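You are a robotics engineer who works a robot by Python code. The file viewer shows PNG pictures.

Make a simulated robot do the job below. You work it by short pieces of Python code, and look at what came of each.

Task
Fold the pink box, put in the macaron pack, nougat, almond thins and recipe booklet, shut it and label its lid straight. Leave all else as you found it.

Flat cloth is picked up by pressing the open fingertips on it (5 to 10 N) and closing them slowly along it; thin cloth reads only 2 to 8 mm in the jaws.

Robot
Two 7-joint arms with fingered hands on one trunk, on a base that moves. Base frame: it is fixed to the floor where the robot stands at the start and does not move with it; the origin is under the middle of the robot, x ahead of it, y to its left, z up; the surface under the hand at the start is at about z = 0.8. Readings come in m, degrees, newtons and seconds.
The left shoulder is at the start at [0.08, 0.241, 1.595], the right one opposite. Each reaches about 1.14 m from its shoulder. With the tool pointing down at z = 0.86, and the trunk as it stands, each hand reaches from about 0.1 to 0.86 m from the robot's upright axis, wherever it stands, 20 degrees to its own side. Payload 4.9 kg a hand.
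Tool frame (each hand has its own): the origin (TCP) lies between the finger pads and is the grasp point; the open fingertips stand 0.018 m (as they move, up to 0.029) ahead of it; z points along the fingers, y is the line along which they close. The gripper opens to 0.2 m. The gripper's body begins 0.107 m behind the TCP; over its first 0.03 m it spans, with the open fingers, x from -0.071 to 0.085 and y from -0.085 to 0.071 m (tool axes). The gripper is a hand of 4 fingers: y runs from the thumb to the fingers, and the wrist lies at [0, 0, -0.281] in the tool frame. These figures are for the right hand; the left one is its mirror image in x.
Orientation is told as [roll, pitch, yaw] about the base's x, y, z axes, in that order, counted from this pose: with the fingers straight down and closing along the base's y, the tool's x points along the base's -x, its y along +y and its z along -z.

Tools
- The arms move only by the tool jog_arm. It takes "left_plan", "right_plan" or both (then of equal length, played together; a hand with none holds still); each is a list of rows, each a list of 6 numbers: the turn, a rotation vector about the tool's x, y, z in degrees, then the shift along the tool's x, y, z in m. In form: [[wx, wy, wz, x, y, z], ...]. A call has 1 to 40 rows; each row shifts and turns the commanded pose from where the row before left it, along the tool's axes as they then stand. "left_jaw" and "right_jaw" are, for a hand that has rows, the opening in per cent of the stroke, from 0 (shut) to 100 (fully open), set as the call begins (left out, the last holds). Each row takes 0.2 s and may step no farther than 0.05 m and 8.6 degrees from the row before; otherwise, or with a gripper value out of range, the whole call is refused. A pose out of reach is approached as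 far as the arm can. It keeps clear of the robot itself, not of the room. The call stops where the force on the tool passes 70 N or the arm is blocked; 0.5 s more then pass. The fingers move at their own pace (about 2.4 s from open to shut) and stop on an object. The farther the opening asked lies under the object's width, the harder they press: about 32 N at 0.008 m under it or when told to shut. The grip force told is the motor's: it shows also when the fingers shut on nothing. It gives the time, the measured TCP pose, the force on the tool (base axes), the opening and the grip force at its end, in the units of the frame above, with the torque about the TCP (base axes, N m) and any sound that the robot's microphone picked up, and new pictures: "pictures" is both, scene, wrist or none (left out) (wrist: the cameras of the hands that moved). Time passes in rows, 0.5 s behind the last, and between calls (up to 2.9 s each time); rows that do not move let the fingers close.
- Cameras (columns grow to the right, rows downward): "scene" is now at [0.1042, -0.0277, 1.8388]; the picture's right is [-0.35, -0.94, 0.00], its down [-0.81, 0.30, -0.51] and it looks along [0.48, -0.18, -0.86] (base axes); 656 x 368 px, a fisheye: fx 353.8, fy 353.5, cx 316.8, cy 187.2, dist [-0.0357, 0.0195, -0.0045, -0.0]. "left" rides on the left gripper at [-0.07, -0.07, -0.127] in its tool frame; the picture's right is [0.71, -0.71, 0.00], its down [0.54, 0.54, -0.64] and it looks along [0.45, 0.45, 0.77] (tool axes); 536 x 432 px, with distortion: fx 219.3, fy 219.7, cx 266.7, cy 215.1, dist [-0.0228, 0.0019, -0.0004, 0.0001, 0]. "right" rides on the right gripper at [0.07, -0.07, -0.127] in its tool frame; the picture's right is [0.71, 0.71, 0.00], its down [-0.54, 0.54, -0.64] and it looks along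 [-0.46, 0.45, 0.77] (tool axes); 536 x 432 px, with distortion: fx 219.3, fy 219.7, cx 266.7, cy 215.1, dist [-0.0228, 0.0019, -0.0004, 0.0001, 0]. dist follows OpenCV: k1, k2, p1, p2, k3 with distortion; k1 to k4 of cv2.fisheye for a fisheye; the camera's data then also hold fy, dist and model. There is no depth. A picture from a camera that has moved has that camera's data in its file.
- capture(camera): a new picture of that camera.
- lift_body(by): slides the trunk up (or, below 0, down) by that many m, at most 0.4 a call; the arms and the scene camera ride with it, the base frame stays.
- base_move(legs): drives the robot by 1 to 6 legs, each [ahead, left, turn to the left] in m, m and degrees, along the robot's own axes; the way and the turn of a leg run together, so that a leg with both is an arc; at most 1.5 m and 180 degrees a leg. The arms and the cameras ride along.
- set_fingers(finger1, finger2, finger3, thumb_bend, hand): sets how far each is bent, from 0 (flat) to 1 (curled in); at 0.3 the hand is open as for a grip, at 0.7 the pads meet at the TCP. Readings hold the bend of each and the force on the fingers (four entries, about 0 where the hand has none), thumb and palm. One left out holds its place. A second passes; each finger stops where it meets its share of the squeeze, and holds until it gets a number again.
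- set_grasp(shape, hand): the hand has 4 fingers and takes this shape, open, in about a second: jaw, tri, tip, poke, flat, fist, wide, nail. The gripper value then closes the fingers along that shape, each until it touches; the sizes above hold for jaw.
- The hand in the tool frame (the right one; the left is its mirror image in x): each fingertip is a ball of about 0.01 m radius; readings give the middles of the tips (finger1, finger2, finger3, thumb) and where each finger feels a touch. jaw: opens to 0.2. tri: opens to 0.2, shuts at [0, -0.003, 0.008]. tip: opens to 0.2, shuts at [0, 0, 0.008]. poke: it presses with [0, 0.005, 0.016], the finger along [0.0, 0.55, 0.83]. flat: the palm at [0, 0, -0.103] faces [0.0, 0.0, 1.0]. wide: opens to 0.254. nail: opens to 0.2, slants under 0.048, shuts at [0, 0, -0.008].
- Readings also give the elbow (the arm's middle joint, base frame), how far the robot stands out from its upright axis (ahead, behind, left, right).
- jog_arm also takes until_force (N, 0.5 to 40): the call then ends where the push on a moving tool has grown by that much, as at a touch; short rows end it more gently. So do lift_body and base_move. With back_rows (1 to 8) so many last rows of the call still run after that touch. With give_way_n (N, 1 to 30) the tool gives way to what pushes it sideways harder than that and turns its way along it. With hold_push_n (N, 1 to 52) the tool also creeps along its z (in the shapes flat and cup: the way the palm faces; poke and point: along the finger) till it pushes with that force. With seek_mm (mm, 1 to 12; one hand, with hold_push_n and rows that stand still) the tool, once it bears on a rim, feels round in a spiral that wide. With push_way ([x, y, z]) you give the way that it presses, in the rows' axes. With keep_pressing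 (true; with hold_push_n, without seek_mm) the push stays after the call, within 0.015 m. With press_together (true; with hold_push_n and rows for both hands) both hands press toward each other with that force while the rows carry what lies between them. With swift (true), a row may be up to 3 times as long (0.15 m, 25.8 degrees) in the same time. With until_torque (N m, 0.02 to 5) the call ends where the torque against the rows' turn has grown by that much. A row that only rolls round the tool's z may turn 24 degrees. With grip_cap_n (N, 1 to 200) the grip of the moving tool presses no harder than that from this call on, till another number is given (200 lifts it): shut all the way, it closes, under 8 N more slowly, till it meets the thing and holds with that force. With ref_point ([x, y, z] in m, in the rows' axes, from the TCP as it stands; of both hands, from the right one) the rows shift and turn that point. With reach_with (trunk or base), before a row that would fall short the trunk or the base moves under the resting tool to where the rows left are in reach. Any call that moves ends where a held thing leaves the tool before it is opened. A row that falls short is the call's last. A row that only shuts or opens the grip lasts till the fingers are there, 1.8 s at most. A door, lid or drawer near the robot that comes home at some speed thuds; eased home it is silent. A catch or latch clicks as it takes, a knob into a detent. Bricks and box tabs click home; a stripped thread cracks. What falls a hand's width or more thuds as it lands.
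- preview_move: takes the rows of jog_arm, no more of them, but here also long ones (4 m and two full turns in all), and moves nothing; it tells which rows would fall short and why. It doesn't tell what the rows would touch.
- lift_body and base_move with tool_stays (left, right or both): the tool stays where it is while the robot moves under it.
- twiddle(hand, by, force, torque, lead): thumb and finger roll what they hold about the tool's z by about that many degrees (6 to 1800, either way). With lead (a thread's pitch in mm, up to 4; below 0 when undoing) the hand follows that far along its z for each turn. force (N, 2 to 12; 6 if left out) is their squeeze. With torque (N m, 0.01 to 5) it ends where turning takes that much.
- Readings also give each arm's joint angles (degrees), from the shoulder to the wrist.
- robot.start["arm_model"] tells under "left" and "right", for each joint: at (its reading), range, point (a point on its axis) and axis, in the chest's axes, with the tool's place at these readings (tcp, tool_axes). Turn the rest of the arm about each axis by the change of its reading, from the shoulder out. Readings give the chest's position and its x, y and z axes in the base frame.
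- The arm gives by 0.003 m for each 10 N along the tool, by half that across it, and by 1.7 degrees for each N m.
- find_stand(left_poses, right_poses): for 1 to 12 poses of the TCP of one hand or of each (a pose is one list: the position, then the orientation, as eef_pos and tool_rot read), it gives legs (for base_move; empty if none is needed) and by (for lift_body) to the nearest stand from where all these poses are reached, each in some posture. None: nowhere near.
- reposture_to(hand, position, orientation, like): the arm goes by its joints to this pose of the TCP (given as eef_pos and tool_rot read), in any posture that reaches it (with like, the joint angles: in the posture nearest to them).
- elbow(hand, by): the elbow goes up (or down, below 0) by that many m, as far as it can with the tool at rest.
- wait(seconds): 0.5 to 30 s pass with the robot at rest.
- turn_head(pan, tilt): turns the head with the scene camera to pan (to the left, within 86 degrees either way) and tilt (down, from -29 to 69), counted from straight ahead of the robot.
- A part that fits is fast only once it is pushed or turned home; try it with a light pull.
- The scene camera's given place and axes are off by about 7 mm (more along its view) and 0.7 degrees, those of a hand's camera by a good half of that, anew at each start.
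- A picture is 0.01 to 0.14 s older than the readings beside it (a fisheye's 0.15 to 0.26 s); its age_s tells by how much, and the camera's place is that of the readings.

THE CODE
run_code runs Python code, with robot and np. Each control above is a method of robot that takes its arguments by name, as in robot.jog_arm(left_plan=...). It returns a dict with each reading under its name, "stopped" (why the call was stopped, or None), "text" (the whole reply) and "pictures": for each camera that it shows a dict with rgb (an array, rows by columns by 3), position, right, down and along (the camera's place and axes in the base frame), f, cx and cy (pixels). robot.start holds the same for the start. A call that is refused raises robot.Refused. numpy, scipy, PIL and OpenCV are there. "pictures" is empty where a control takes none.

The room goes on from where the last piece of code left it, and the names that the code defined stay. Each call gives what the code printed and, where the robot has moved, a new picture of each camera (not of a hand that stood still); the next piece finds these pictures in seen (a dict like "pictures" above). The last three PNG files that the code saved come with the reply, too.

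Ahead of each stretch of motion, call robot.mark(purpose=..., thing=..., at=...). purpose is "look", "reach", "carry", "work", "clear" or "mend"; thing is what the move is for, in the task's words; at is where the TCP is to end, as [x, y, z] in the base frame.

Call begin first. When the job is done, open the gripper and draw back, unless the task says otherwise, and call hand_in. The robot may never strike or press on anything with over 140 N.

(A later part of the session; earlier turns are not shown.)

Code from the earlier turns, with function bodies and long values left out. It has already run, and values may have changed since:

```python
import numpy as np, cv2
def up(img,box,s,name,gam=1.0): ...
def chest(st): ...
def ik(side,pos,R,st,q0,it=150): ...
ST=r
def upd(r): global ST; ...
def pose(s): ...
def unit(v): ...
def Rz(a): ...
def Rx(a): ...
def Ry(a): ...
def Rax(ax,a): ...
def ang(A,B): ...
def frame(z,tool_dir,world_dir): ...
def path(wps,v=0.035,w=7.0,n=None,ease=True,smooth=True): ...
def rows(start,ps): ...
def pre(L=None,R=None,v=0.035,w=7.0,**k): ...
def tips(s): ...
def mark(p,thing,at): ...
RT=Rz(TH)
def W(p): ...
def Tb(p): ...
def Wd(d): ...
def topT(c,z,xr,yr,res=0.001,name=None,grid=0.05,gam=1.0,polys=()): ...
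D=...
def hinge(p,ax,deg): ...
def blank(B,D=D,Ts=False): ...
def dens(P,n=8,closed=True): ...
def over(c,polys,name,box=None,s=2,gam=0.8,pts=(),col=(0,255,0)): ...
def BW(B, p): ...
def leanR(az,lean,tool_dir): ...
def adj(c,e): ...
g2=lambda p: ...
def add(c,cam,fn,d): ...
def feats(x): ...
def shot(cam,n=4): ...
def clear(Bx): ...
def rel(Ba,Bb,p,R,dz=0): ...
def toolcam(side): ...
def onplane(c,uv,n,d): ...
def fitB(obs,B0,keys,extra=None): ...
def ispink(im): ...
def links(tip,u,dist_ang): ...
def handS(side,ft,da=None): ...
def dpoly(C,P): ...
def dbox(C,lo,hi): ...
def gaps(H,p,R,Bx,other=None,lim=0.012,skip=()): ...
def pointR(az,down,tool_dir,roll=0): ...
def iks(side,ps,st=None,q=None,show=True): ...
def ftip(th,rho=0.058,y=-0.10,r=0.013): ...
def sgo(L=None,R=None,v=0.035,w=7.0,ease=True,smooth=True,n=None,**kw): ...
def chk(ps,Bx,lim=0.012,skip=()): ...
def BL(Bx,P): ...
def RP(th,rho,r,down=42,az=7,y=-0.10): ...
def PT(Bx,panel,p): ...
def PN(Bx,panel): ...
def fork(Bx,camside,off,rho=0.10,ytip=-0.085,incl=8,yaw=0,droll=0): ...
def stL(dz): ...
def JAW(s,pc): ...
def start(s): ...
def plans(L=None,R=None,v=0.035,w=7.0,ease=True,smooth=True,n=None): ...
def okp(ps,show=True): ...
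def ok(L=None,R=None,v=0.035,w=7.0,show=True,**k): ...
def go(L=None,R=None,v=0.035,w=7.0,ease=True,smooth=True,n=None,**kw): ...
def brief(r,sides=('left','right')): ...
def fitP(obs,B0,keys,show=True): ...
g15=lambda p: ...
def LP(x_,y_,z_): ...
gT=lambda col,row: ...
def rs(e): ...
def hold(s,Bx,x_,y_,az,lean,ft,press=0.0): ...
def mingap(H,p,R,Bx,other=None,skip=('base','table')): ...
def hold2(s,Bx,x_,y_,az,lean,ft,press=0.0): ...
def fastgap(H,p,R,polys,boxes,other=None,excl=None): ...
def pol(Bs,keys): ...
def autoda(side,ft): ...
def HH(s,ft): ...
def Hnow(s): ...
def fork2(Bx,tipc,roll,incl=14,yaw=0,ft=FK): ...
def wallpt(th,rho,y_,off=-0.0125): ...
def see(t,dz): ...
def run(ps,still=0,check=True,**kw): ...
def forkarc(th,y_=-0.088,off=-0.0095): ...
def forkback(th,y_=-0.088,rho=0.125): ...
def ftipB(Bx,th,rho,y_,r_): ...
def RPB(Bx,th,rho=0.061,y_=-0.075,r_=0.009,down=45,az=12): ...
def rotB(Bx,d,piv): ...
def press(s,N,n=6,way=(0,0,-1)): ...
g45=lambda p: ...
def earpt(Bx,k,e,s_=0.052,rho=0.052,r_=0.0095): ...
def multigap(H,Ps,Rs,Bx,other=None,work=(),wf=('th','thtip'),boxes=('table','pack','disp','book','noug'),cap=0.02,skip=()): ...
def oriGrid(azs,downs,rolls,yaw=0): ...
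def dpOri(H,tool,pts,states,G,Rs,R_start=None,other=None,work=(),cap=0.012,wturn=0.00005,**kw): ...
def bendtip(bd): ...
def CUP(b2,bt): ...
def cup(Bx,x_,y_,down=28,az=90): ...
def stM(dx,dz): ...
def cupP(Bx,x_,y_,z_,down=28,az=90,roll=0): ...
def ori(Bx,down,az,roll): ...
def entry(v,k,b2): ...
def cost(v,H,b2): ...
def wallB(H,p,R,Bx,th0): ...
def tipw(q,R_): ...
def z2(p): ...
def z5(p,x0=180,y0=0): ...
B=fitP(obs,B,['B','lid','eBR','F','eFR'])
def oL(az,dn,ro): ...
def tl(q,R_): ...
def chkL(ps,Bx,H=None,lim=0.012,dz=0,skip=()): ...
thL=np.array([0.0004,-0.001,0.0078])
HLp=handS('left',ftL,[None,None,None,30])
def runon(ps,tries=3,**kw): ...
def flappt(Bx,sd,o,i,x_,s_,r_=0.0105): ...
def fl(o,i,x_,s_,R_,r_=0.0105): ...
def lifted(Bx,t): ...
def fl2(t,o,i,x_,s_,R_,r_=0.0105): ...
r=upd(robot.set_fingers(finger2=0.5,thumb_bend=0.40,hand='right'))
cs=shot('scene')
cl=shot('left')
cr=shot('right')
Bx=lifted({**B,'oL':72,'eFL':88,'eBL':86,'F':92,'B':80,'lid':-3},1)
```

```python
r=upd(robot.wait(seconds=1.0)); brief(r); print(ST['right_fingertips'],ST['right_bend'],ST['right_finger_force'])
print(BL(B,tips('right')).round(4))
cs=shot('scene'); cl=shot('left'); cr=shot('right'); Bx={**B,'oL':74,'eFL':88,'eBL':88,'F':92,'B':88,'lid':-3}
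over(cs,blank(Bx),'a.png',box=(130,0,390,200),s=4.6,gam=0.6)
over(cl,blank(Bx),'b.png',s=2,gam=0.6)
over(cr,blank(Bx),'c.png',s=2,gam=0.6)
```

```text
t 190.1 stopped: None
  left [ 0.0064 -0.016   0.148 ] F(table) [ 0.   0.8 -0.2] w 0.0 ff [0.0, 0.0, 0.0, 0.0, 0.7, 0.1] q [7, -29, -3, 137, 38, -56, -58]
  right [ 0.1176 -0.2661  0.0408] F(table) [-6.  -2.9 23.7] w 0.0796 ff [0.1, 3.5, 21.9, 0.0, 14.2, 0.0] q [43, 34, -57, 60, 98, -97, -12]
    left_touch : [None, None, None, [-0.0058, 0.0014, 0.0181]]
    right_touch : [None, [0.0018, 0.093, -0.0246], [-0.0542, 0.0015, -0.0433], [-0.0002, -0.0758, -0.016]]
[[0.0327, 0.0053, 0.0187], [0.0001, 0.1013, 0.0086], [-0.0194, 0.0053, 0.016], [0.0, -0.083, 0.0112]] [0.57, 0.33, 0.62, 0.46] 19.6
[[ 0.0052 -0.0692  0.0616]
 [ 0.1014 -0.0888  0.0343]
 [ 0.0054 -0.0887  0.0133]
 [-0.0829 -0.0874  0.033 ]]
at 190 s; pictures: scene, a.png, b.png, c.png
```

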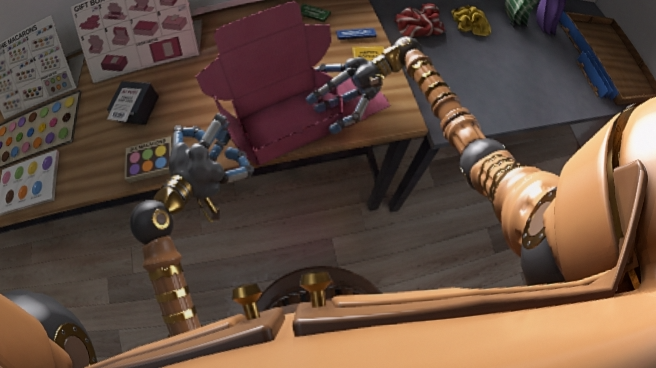

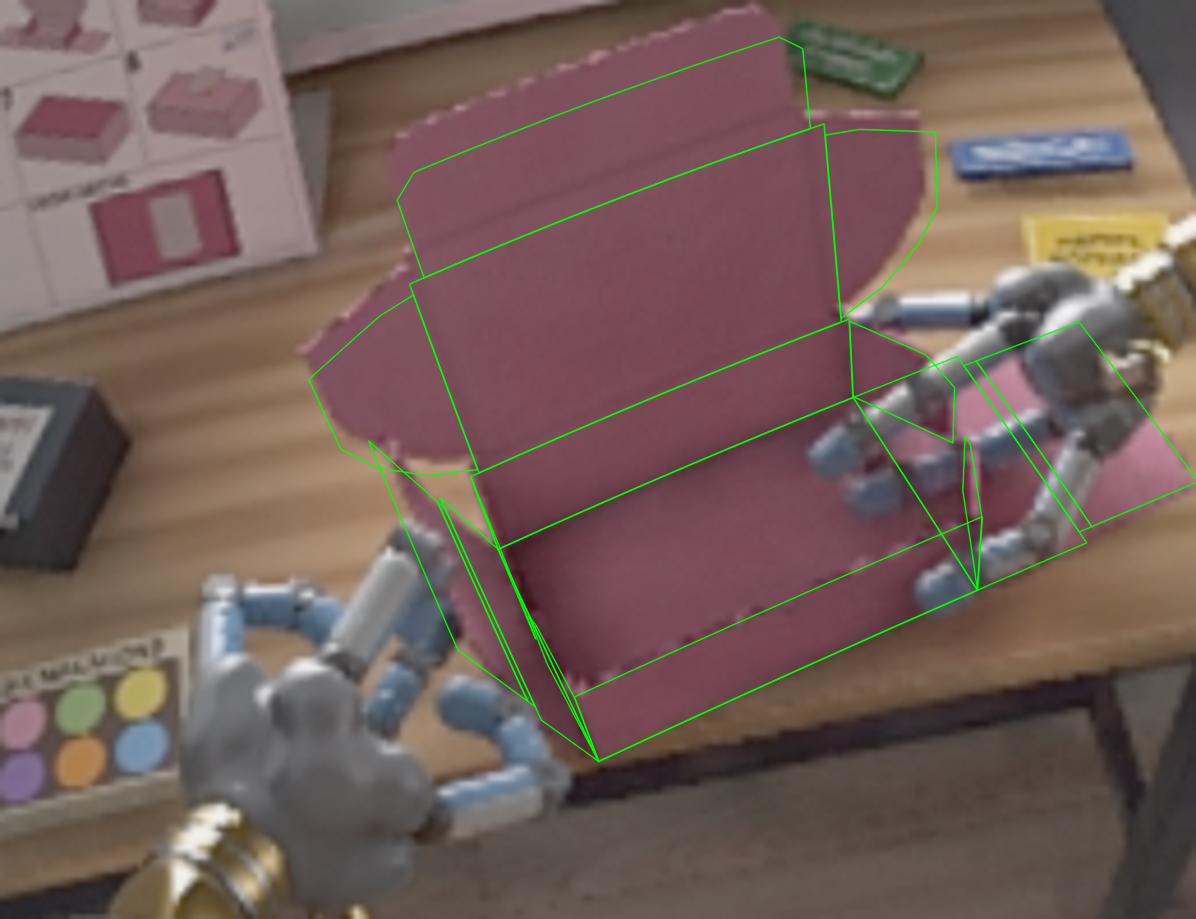

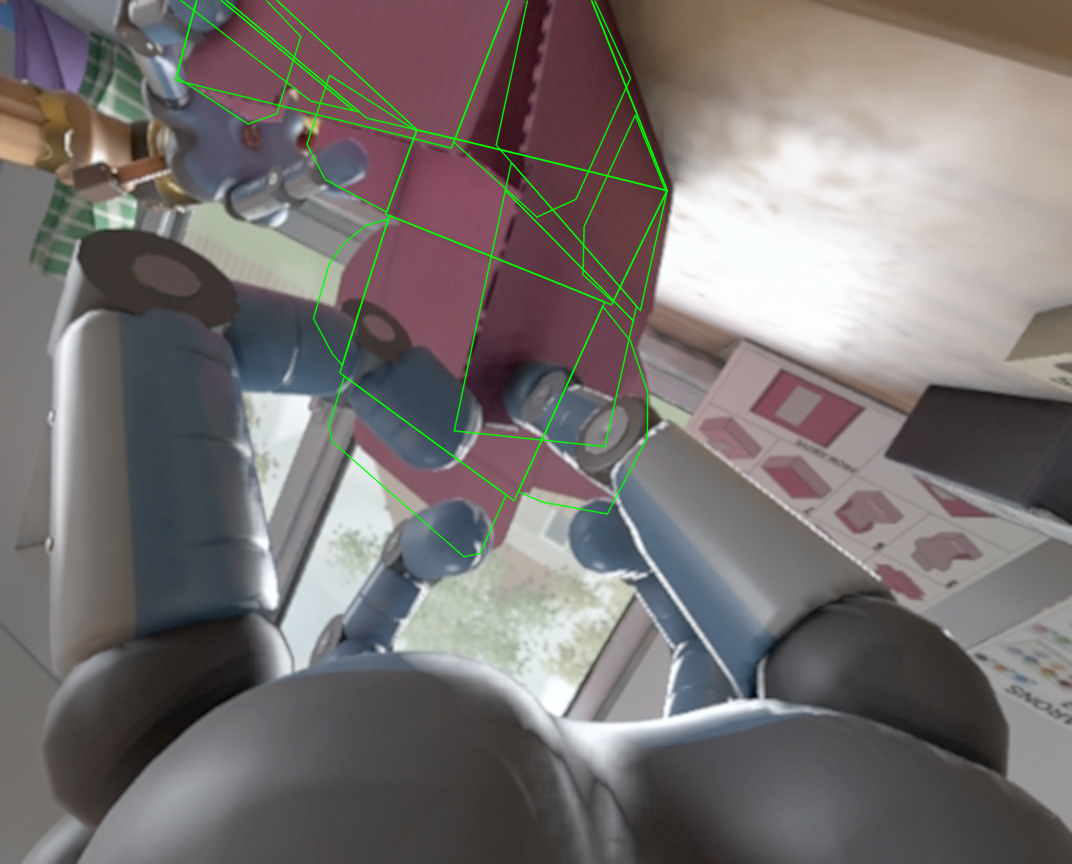

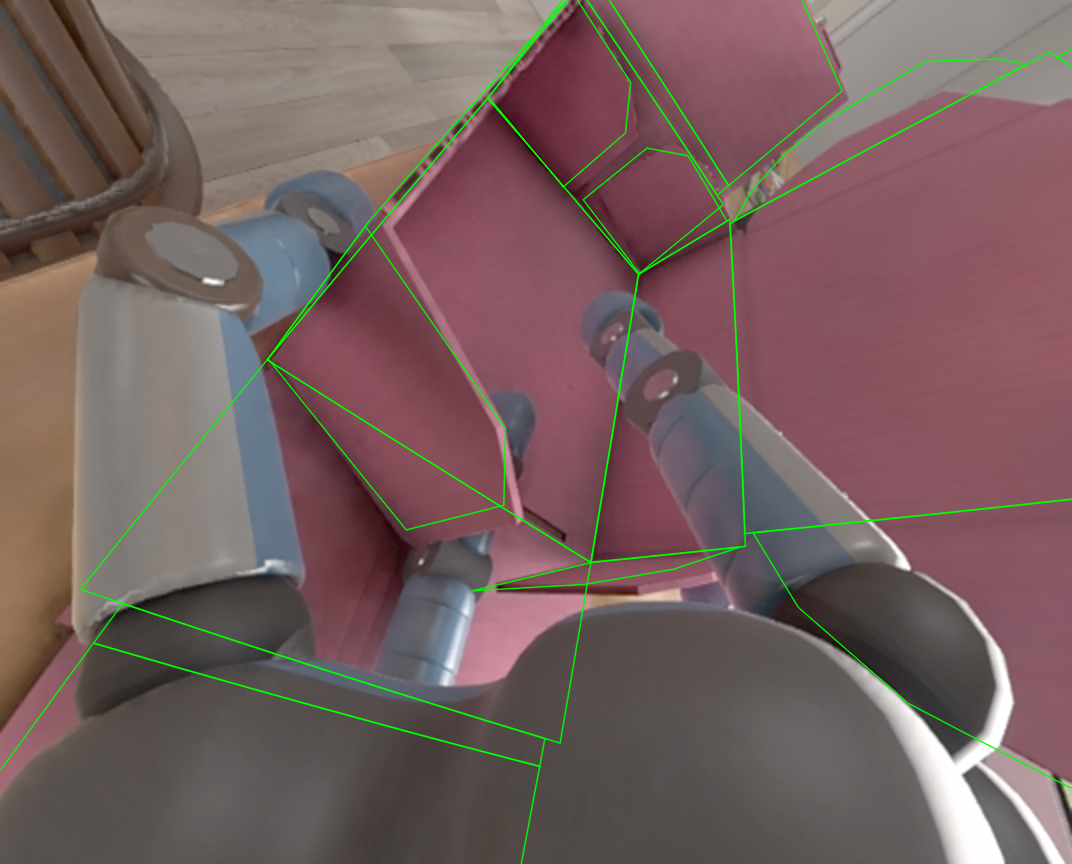

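```python
r=upd(robot.set_fingers(finger2=0.52,thumb_bend=0.405,hand='right')); brief(r); print(ST['right_fingertips'],ST['right_bend'],ST['right_finger_force'])
print(BL(B,tips('right')).round(4))
cs=shot('scene'); cl=shot('left'); cr=shot('right'); Bx={**B,'oL':74,'eFL':88,'eBL':88,'F':92,'B':88,'lid':-3}
over(cs,blank(Bx),'a.png',box=(130,0,390,200),s=4.6,gam=0.6)
over(cr,blank(Bx),'c.png',s=2,gam=0.6)
```

```text
t 191.1 stopped: None
  left [ 0.0064 -0.0157  0.1481] F(table) [-0.2  0.9 -0.3] w 0.0 ff [0.0, 0.0, 0.0, 0.1, 0.8, 0.0] q [7, -29, -3, 137, 38, -56, -58]
  right [ 0.1206 -0.2649  0.0404] F(table) [-0.3 -1.2 22.5] w 0.0939 ff [0.0, 4.0, 20.7, 0.0, 1.6, 0.0] q [44, 33, -57, 61, 97, -96, -12]
    left_touch : [None, None, None, [-0.0057, 0.0013, 0.0175]]
    right_touch : [None, [0.0013, 0.0843, 0.0101], [-0.0551, 0.0004, -0.044], [0.0012, -0.0855, -0.0212]]
[[0.0327, 0.0053, 0.0187], [0.0003, 0.0931, 0.0097], [-0.0198, 0.0006, 0.0161], [-0.0005, -0.0977, 0.0084]] [0.57, 0.36, 0.62, 0.4] 13.2
[[ 0.0088 -0.0688  0.0611]
 [ 0.0965 -0.0886  0.0335]
 [ 0.004  -0.0885  0.0124]
 [-0.0943 -0.0887  0.0331]]
at 191 s; pictures: scene, right, a.png, c.png
```

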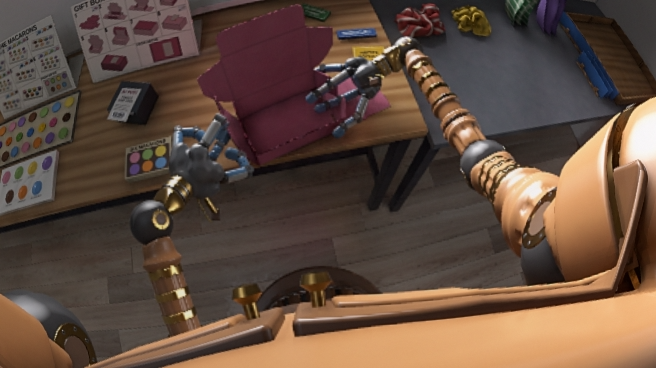

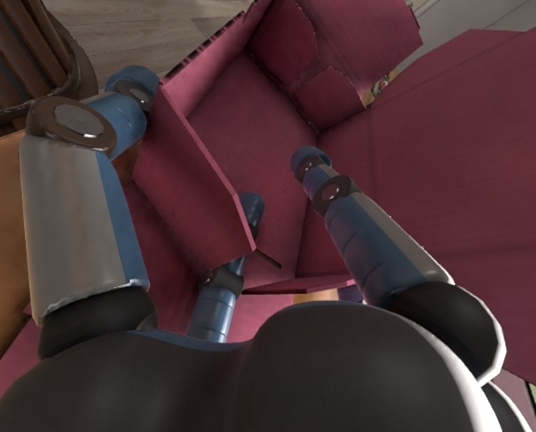

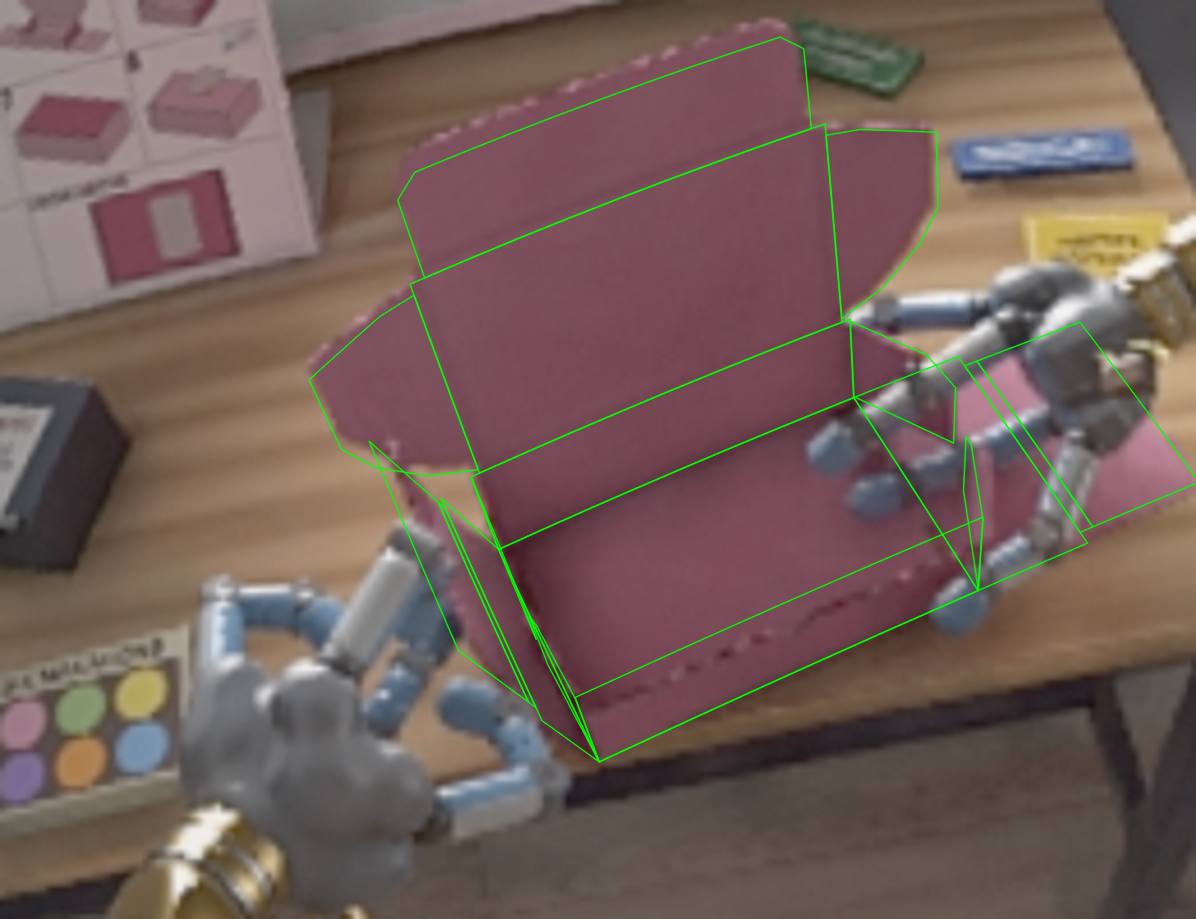

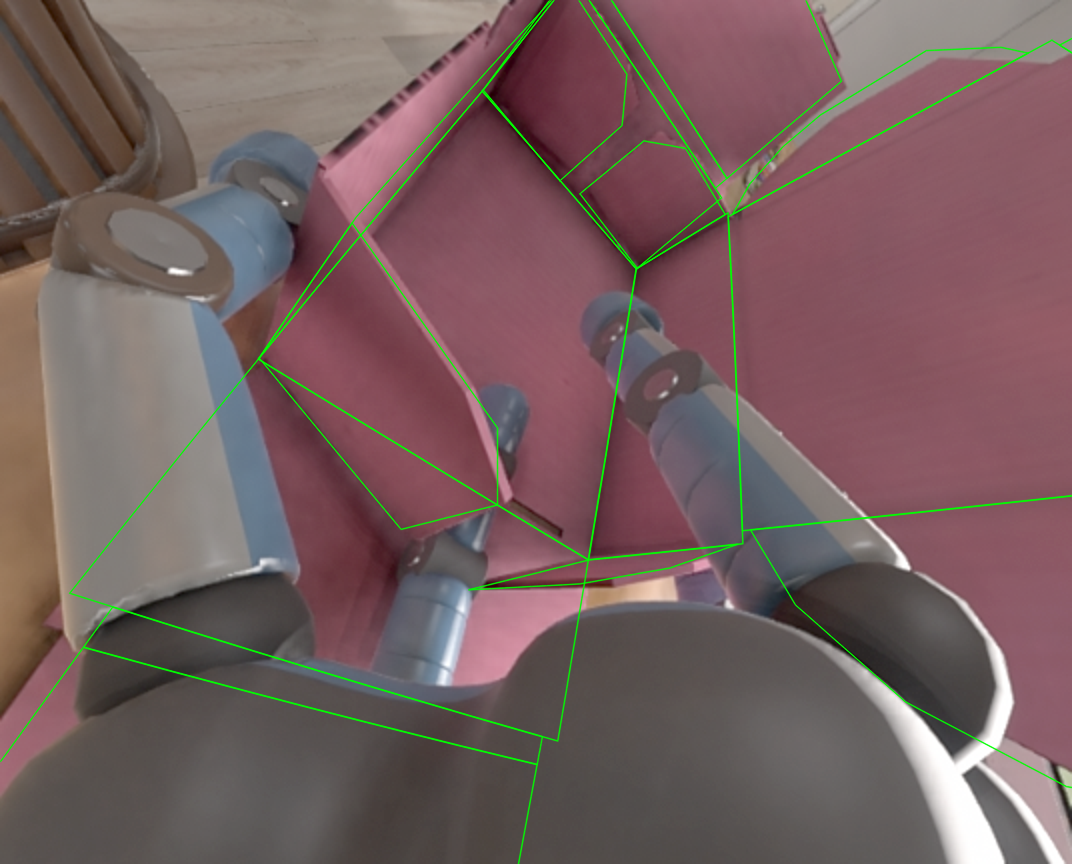

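```python
B.update(F=86,B=87,lid=-3,eFL=90,eBL=90)
HR=(HH('right',ST['right_fingertips']),*pose('right'))
w3=[fl(83,3,-0.037,0.144,oL(-47,29,15)),fl(90,8,-0.034,0.141,oL(-48,33,14)),fl(91,30,-0.032,0.139,oL(-50,40,12))]
for (p,R),(o_,i_) in zip(w3,((83,3),(90,8),(91,30))): print(BL(B,p+R@thL).round(3),gaps(HLp,p,R,{**B,'oL':o_,'iL':i_},HR,lim=0.012))
good,ps=ok(L=w3,v=0.012,w=5)
mark('work','left side flap of the pink box',w3[-1][0])
r=runon(ps); print(BL(B,tips('left')[3])); brief(r,('right',)); print(ST['right_fingertips'])
cs=shot('scene'); cl=shot('left'); cr=shot('right'); Bx={**B,'oL':91,'iL':30}
over(cs,blank(Bx),'a.png',box=(130,0,390,200),s=4.6,gam=0.6)
over(cl,blank(Bx),'b.png',s=2,gam=0.6)
over(cr,blank(Bx),'c.png',s=2,gam=0.6)
```

```text
[-0.037  0.146  0.143] {'iL:th': 5, 'iL:thtip': -3}
[-0.034  0.123  0.142] {'iL:th': 5, 'iL:thtip': -3}
[-0.032  0.098  0.136] {'iL:th': 4, 'iL:thtip': -3}
{'left': 8} ['every row is in reach']
  err left [ 0.5  1.4 -1.7] 0.5
t 193.3 stopped: None
  left [ 0.0328 -0.0806  0.1442] F(table) [0.4 2.5 0.8] w 0.0 ff [0.1, 0.0, 0.0, 0.0, 2.4, 0.0] q [5, -16, -15, 136, 17, -75, -37]
    left_touch : [None, None, None, [-0.0064, -0.0015, 0.0193]]
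    right_touch : [None, [0.0011, 0.0845, 0.0105], [-0.0553, 0.0005, -0.0437], [0.0005, -0.0839, -0.021]]
[-0.0313  0.0992  0.1349]
t 193.3 stopped: None
  right [ 0.1205 -0.265   0.0404] F(table) [ 2.   0.5 21.9] w 0.0927 ff [0.0, 3.8, 20.6, 0.0, 1.7, 0.0] q [44, 33, -57, 61, 97, -96, -12]
    left_touch : [None, None, None, [-0.0064, -0.0015, 0.0193]]
    right_touch : [None, [0.0011, 0.0845, 0.0105], [-0.0553, 0.0005, -0.0437], [0.0005, -0.0839, -0.021]]
[[0.0327, 0.0053, 0.0187], [0.0009, 0.0929, 0.0108], [-0.0198, 0.0006, 0.0161], [-0.0005, -0.0957, 0.0089]]
at 193 s; pictures: scene, left, a.png, b.png, c.png
```

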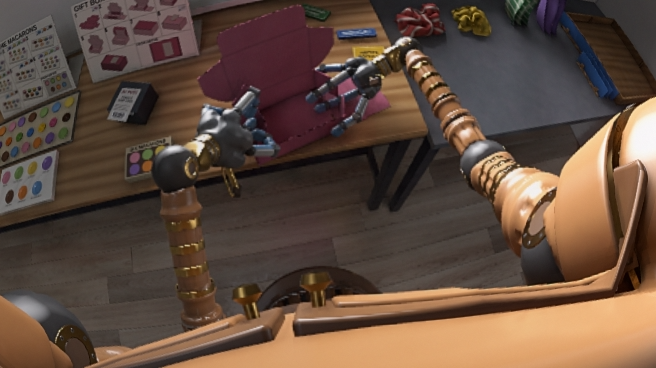

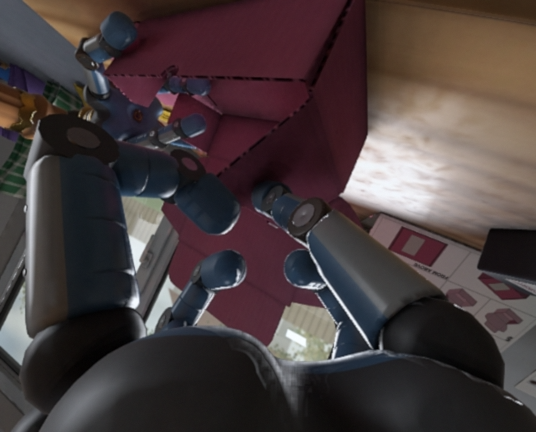

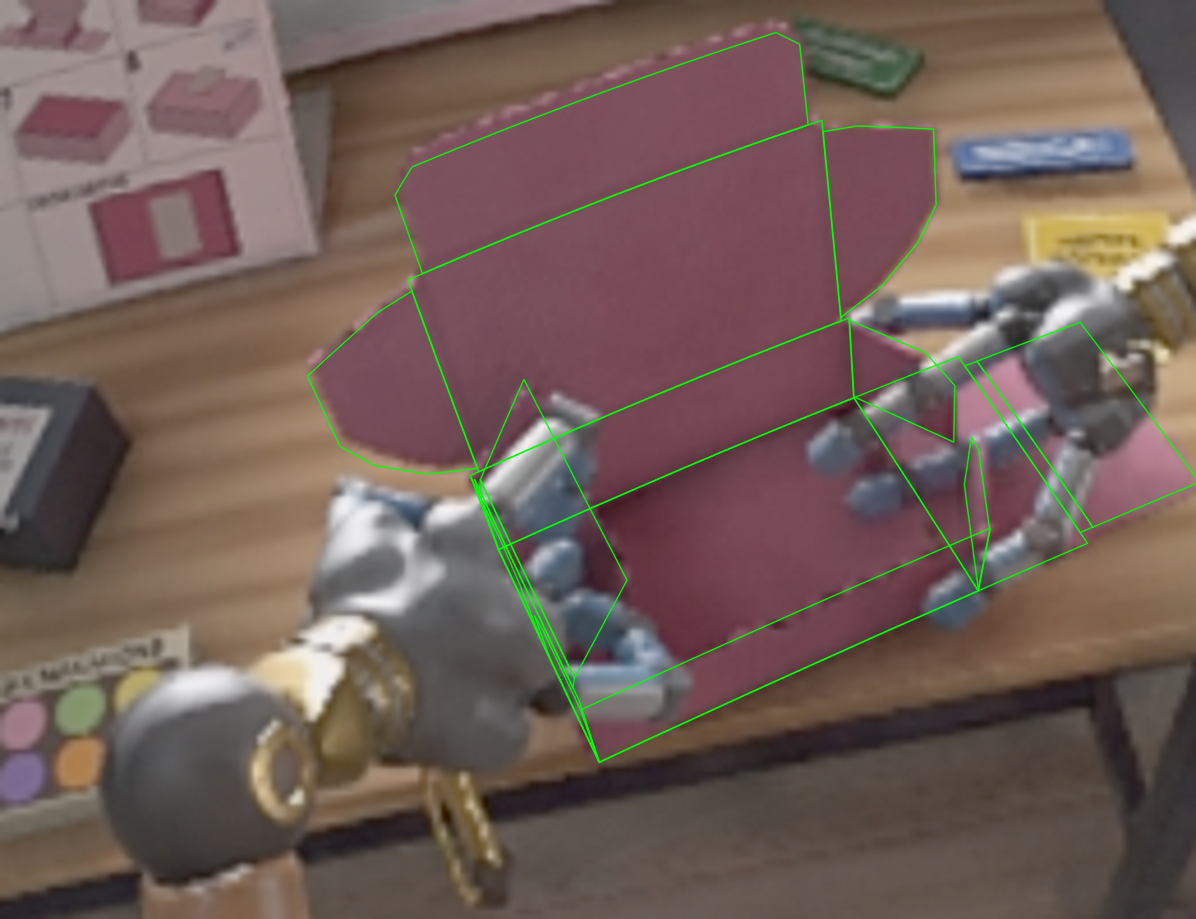

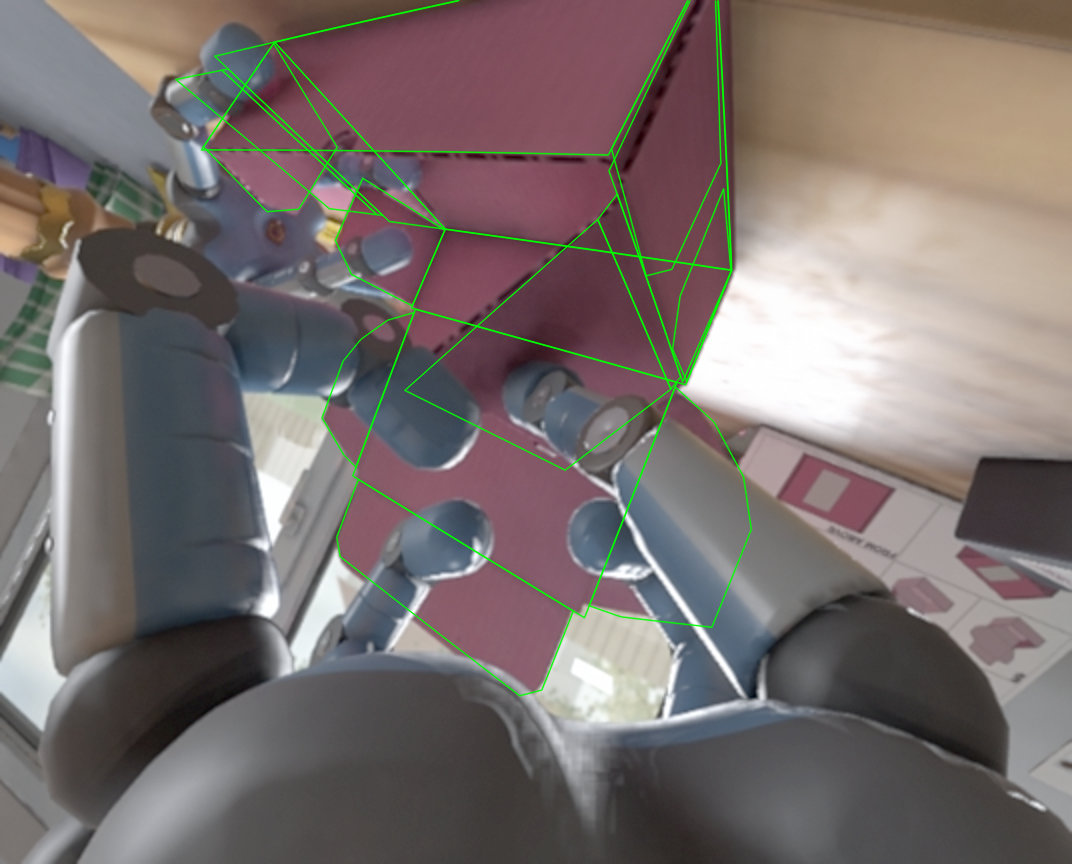

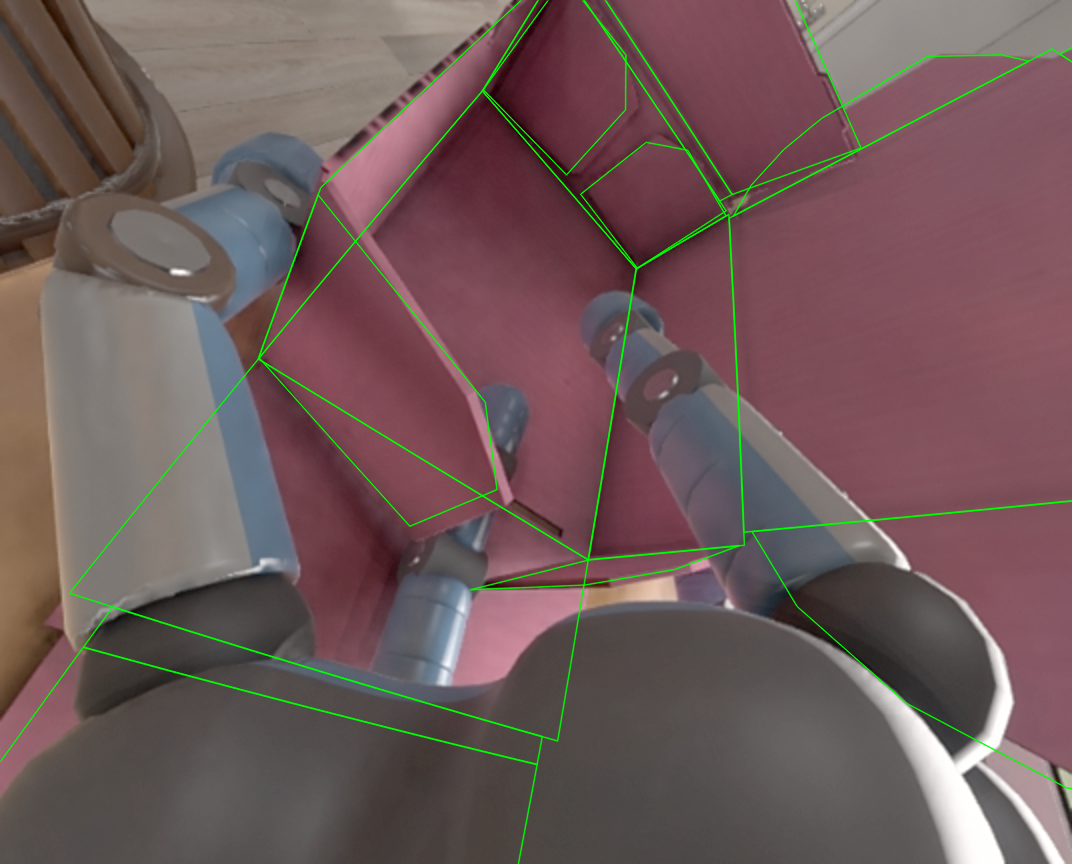

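```python
up(cr['rgb'],(230,0,450,150),6,'a.png',gam=0.55)
up(cl['rgb'],(200,0,400,200),5,'b.png',gam=0.55)
def rollR(Bx,sd,delta,side=0,twist=0):
    "hand over a side wall: thumb outside; delta = slope of tool z (90 = down); side = lean of the wrist toward the robot"
    sg=1 if sd=='L' else -1; N=RT@Rz(Bx['yaw']); d=np.radians(delta)
    z=N@Ry(-side)@np.array([0,-sg*np.cos(d),-np.sin(d)]); y=N@Ry(-side)@np.array([0,-sg*np.sin(d),np.cos(d)])
    return frame(z,(0,1),y)@Rz(twist)
for dl,sd_ in ((30,20),(50,15),(70,10),(80,5),(85,0),(90,0),(90,5),(90,10),(95,5)):
    R_=rollR(B,'L',dl,sd_); print(dl,sd_,(R_[:,2]@RT@Rz(B['yaw'])).round(2),end=' '); iks('left',path([pose('left'),(BW(B,[-0.015,0.117,0.05]),R_)],0.02,5))
```

```text
30 20 [ 0.17 -0.87 -0.47] left ik [  6.  -9.   1. 111.  58. -80. -94.] err 0.0
50 15 [ 0.2  -0.64 -0.74] left ik [  5.  -7.  -6. 119.  34. -87. -74.] err 0.0
70 10 [ 0.16 -0.34 -0.93] left ik [   2.    1.  -14.  119.   14. -101.  -60.] err 0.0001
80 5 [ 0.09 -0.17 -0.98] left ik [   0.    7.  -18.  114.    8. -111.  -54.] err 0.0002
85 0 [-0.   -0.09 -1.  ] left ik [  33.   19.  -60.  109.   22. -114.  -39.] err 0.0
90 0 [-0. -0. -1.] left ik [  36.   27.  -72.  107.   28. -114.  -29.] err 0.0001
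90 5 [ 0.09 -0.   -1.  ] left ik [  36.   22.  -69.  110.   18. -114.  -35.] err 0.0
90 10 [ 0.17 -0.   -0.98] left ik [  -3.    8.  -22.  113.   -4. -113.  -52.] err 0.0002
95 5 [ 0.09  0.09 -0.99] left ik [  36.   31.  -79.  108.   26. -114.  -23.] err 0.0
at 193 s; pictures: a.png, b.png
```

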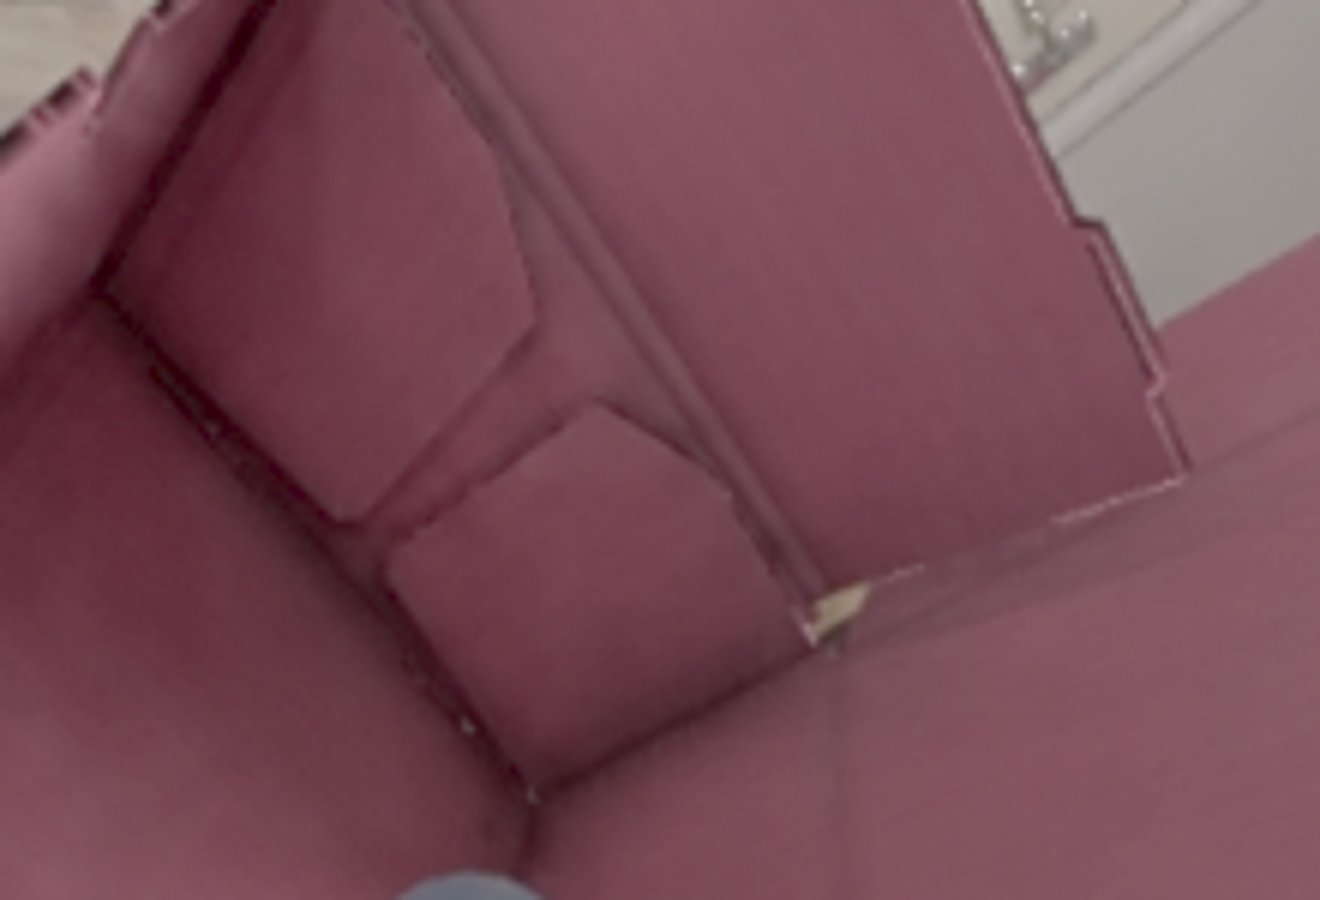

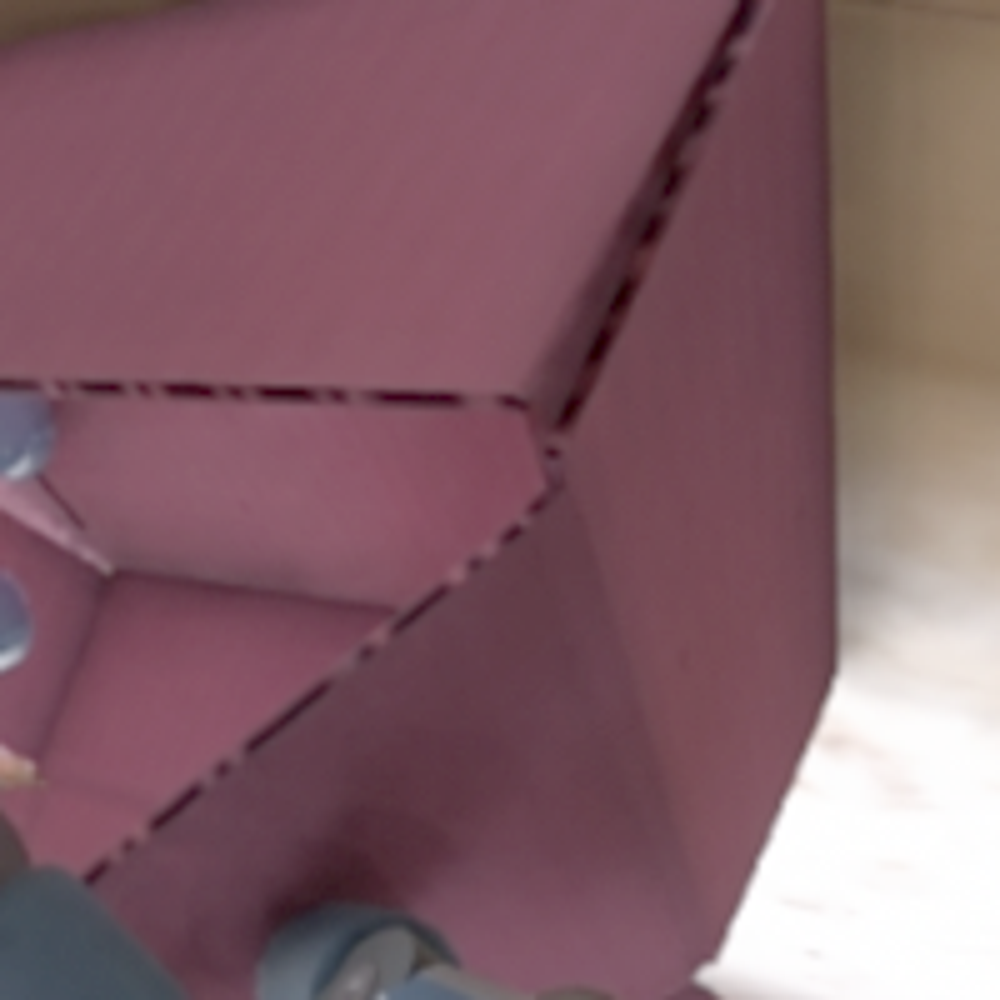

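```python
B.update(F=86,B=86,lid=-3,oL=90)
D['h_o']=0.077
w4=[fl(90,55,-0.03,0.137,oL(-56,46,9)),fl(90,78,-0.028,0.136,oL(-62,52,6)),fl(90,98,-0.026,0.134,oL(-66,57,4))]
for (p,R),i_ in zip(w4,(55,78,98)): print(BL(B,p+R@thL).round(3),gaps(HLp,p,R,{**B,'iL':i_},HR,lim=0.014))
good,ps=ok(L=w4,v=0.012,w=5)
mark('work','left inner wall of the pink box',w4[-1][0])
r=runon(ps); print(BL(B,tips('left')[3])); brief(r,('right',)); print(ST['right_fingertips'])
cs=shot('scene'); cl=shot('left'); cr=shot('right'); Bx={**B,'oL':90,'iL':98}
over(cs,blank(Bx),'a.png',box=(130,0,390,200),s=4.6,gam=0.6)
over(cl,blank(Bx),'b.png',s=2,gam=0.6)
over(cr,blank(Bx),'c.png',s=2,gam=0.6)
```

```text
[-0.03   0.08   0.122] {'iL:th': 4, 'iL:thtip': -3}
[-0.028  0.067  0.103] {'iL:th': 2, 'iL:thtip': -3}
[-0.026  0.064  0.085] {'iL:th': 1, 'iL:thtip': -2}
{'left': 7} ['every row is in reach']
  err left [-2.1  0.7 -0.8] 0.4
t 195.2 stopped: None
  left [ 0.047  -0.1135  0.095 ] F(table) [ 0.3 -1.   2.1] w 0.0 ff [0.1, 0.0, 0.0, 0.1, 2.0, 0.1] q [3, -2, -17, 124, 18, -94, -35]
    left_touch : [None, None, None, [-0.0058, 0.0006, 0.0185]]
    right_touch : [None, [0.0006, 0.0845, 0.0097], [-0.0549, 0.0012, -0.0441], [0.0015, -0.0844, -0.0207]]
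[-0.028   0.0645  0.086 ]
t 195.2 stopped: None
  right [ 0.1205 -0.265   0.0404] F(table) [ 1.2  1.1 22.9] w 0.0927 ff [0.1, 3.5, 21.3, 0.0, 1.4, 0.1] q [44, 33, -57, 61, 97, -96, -12]
    left_touch : [None, None, None, [-0.0058, 0.0006, 0.0185]]
    right_touch : [None, [0.0006, 0.0845, 0.0097], [-0.0549, 0.0012, -0.0441], [0.0015, -0.0844, -0.0207]]
[[0.0327, 0.0053, 0.0187], [0.0009, 0.0929, 0.0108], [-0.0198, 0.0006, 0.0161], [-0.0005, -0.0957, 0.0089]]
at 195 s; pictures: scene, left, a.png, b.png, c.png
```

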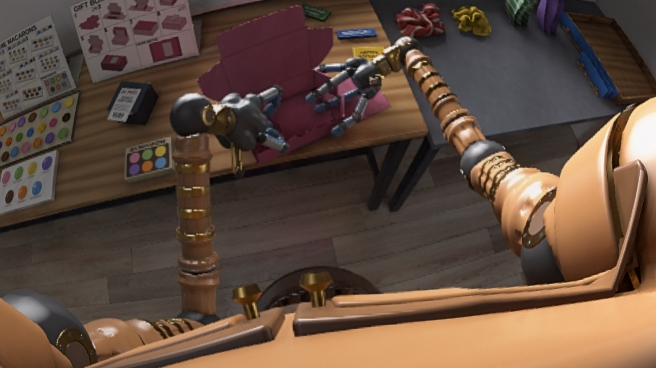

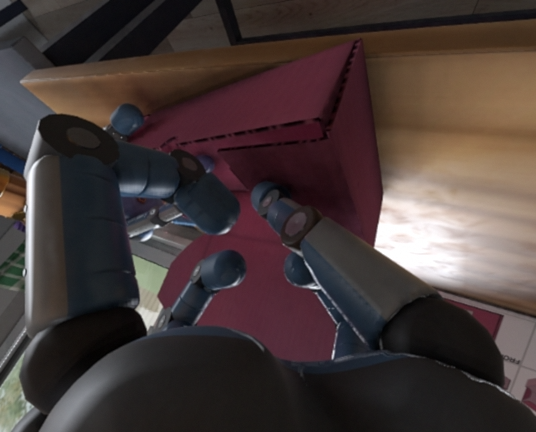

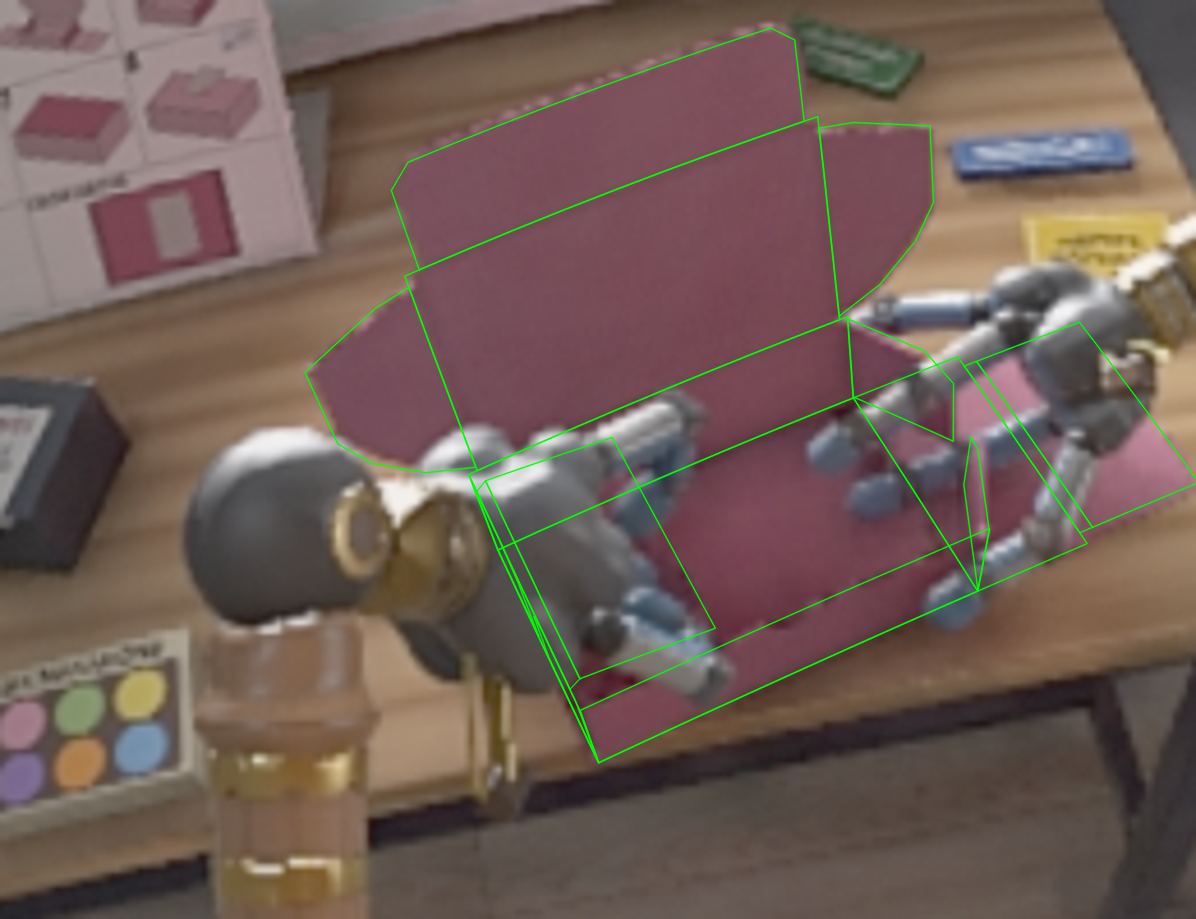

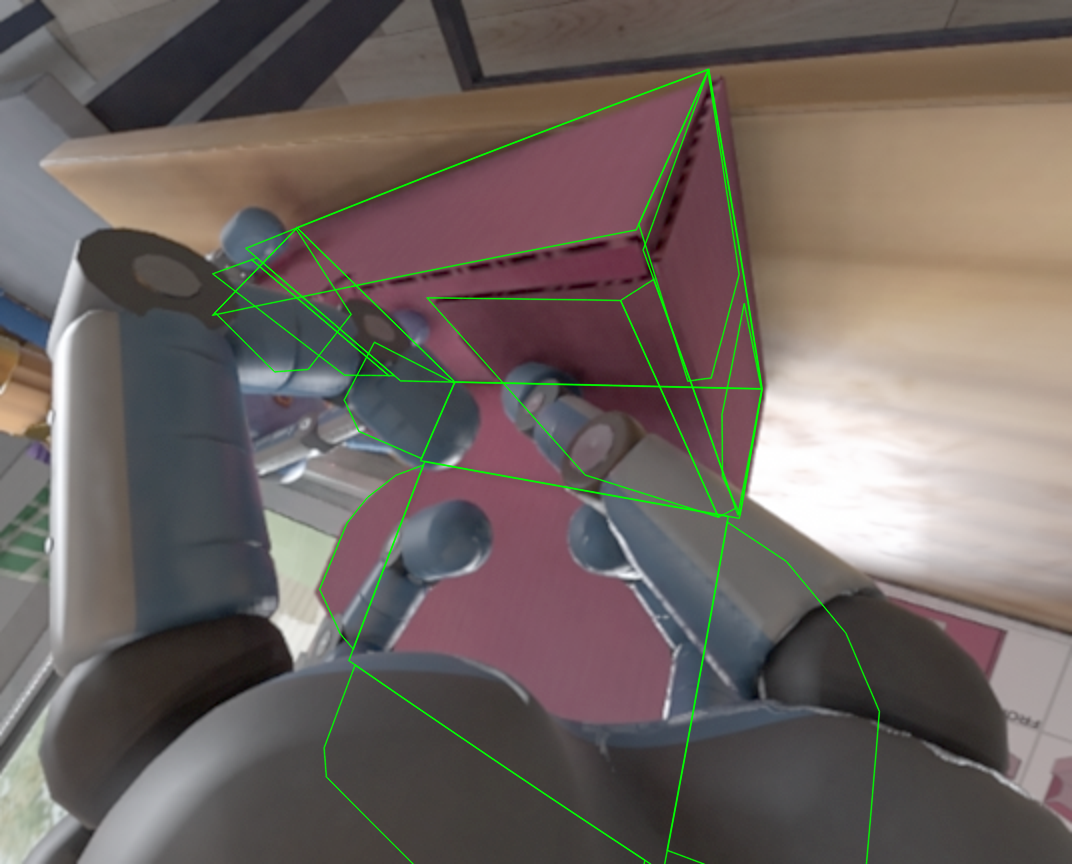

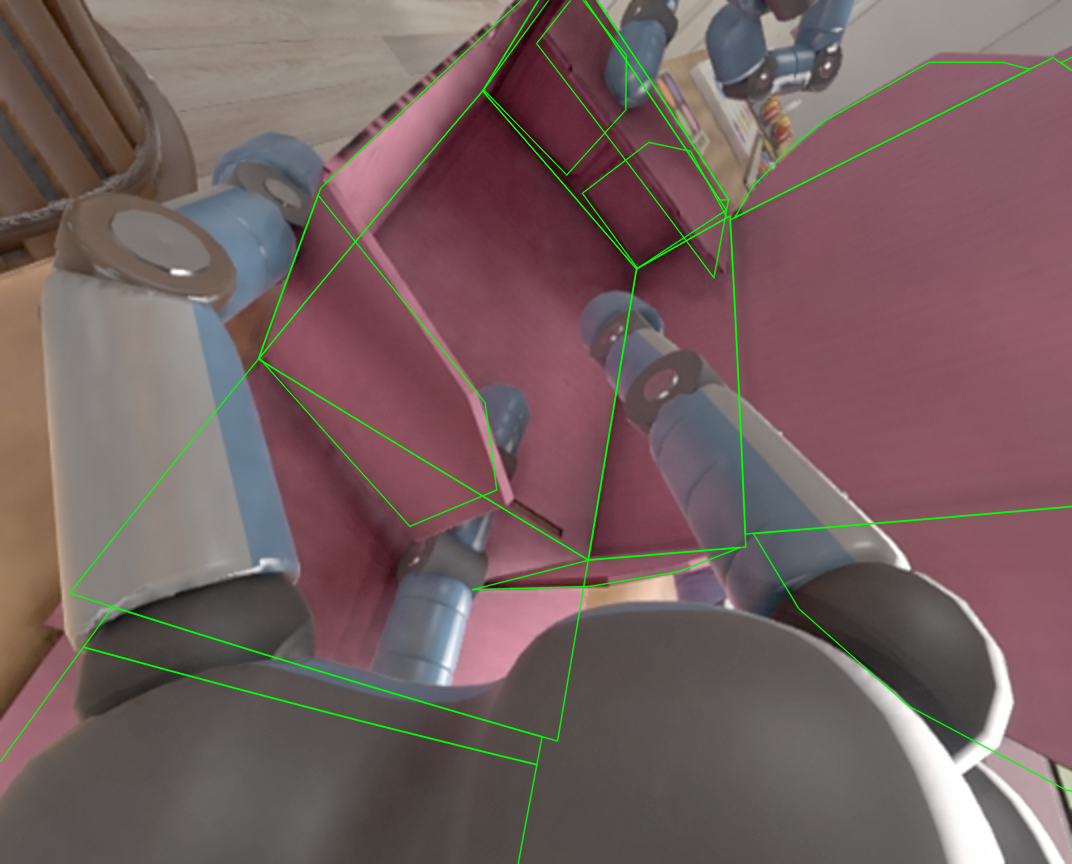

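```python
cl195=cl; cr195=cr
up(cl['rgb'],(200,20,400,220),6,'a.png',gam=0.6)
up(cr['rgb'],(230,0,430,160),6,'b.png',gam=0.55)
```

```text
at 195 s; pictures: a.png, b.png
```

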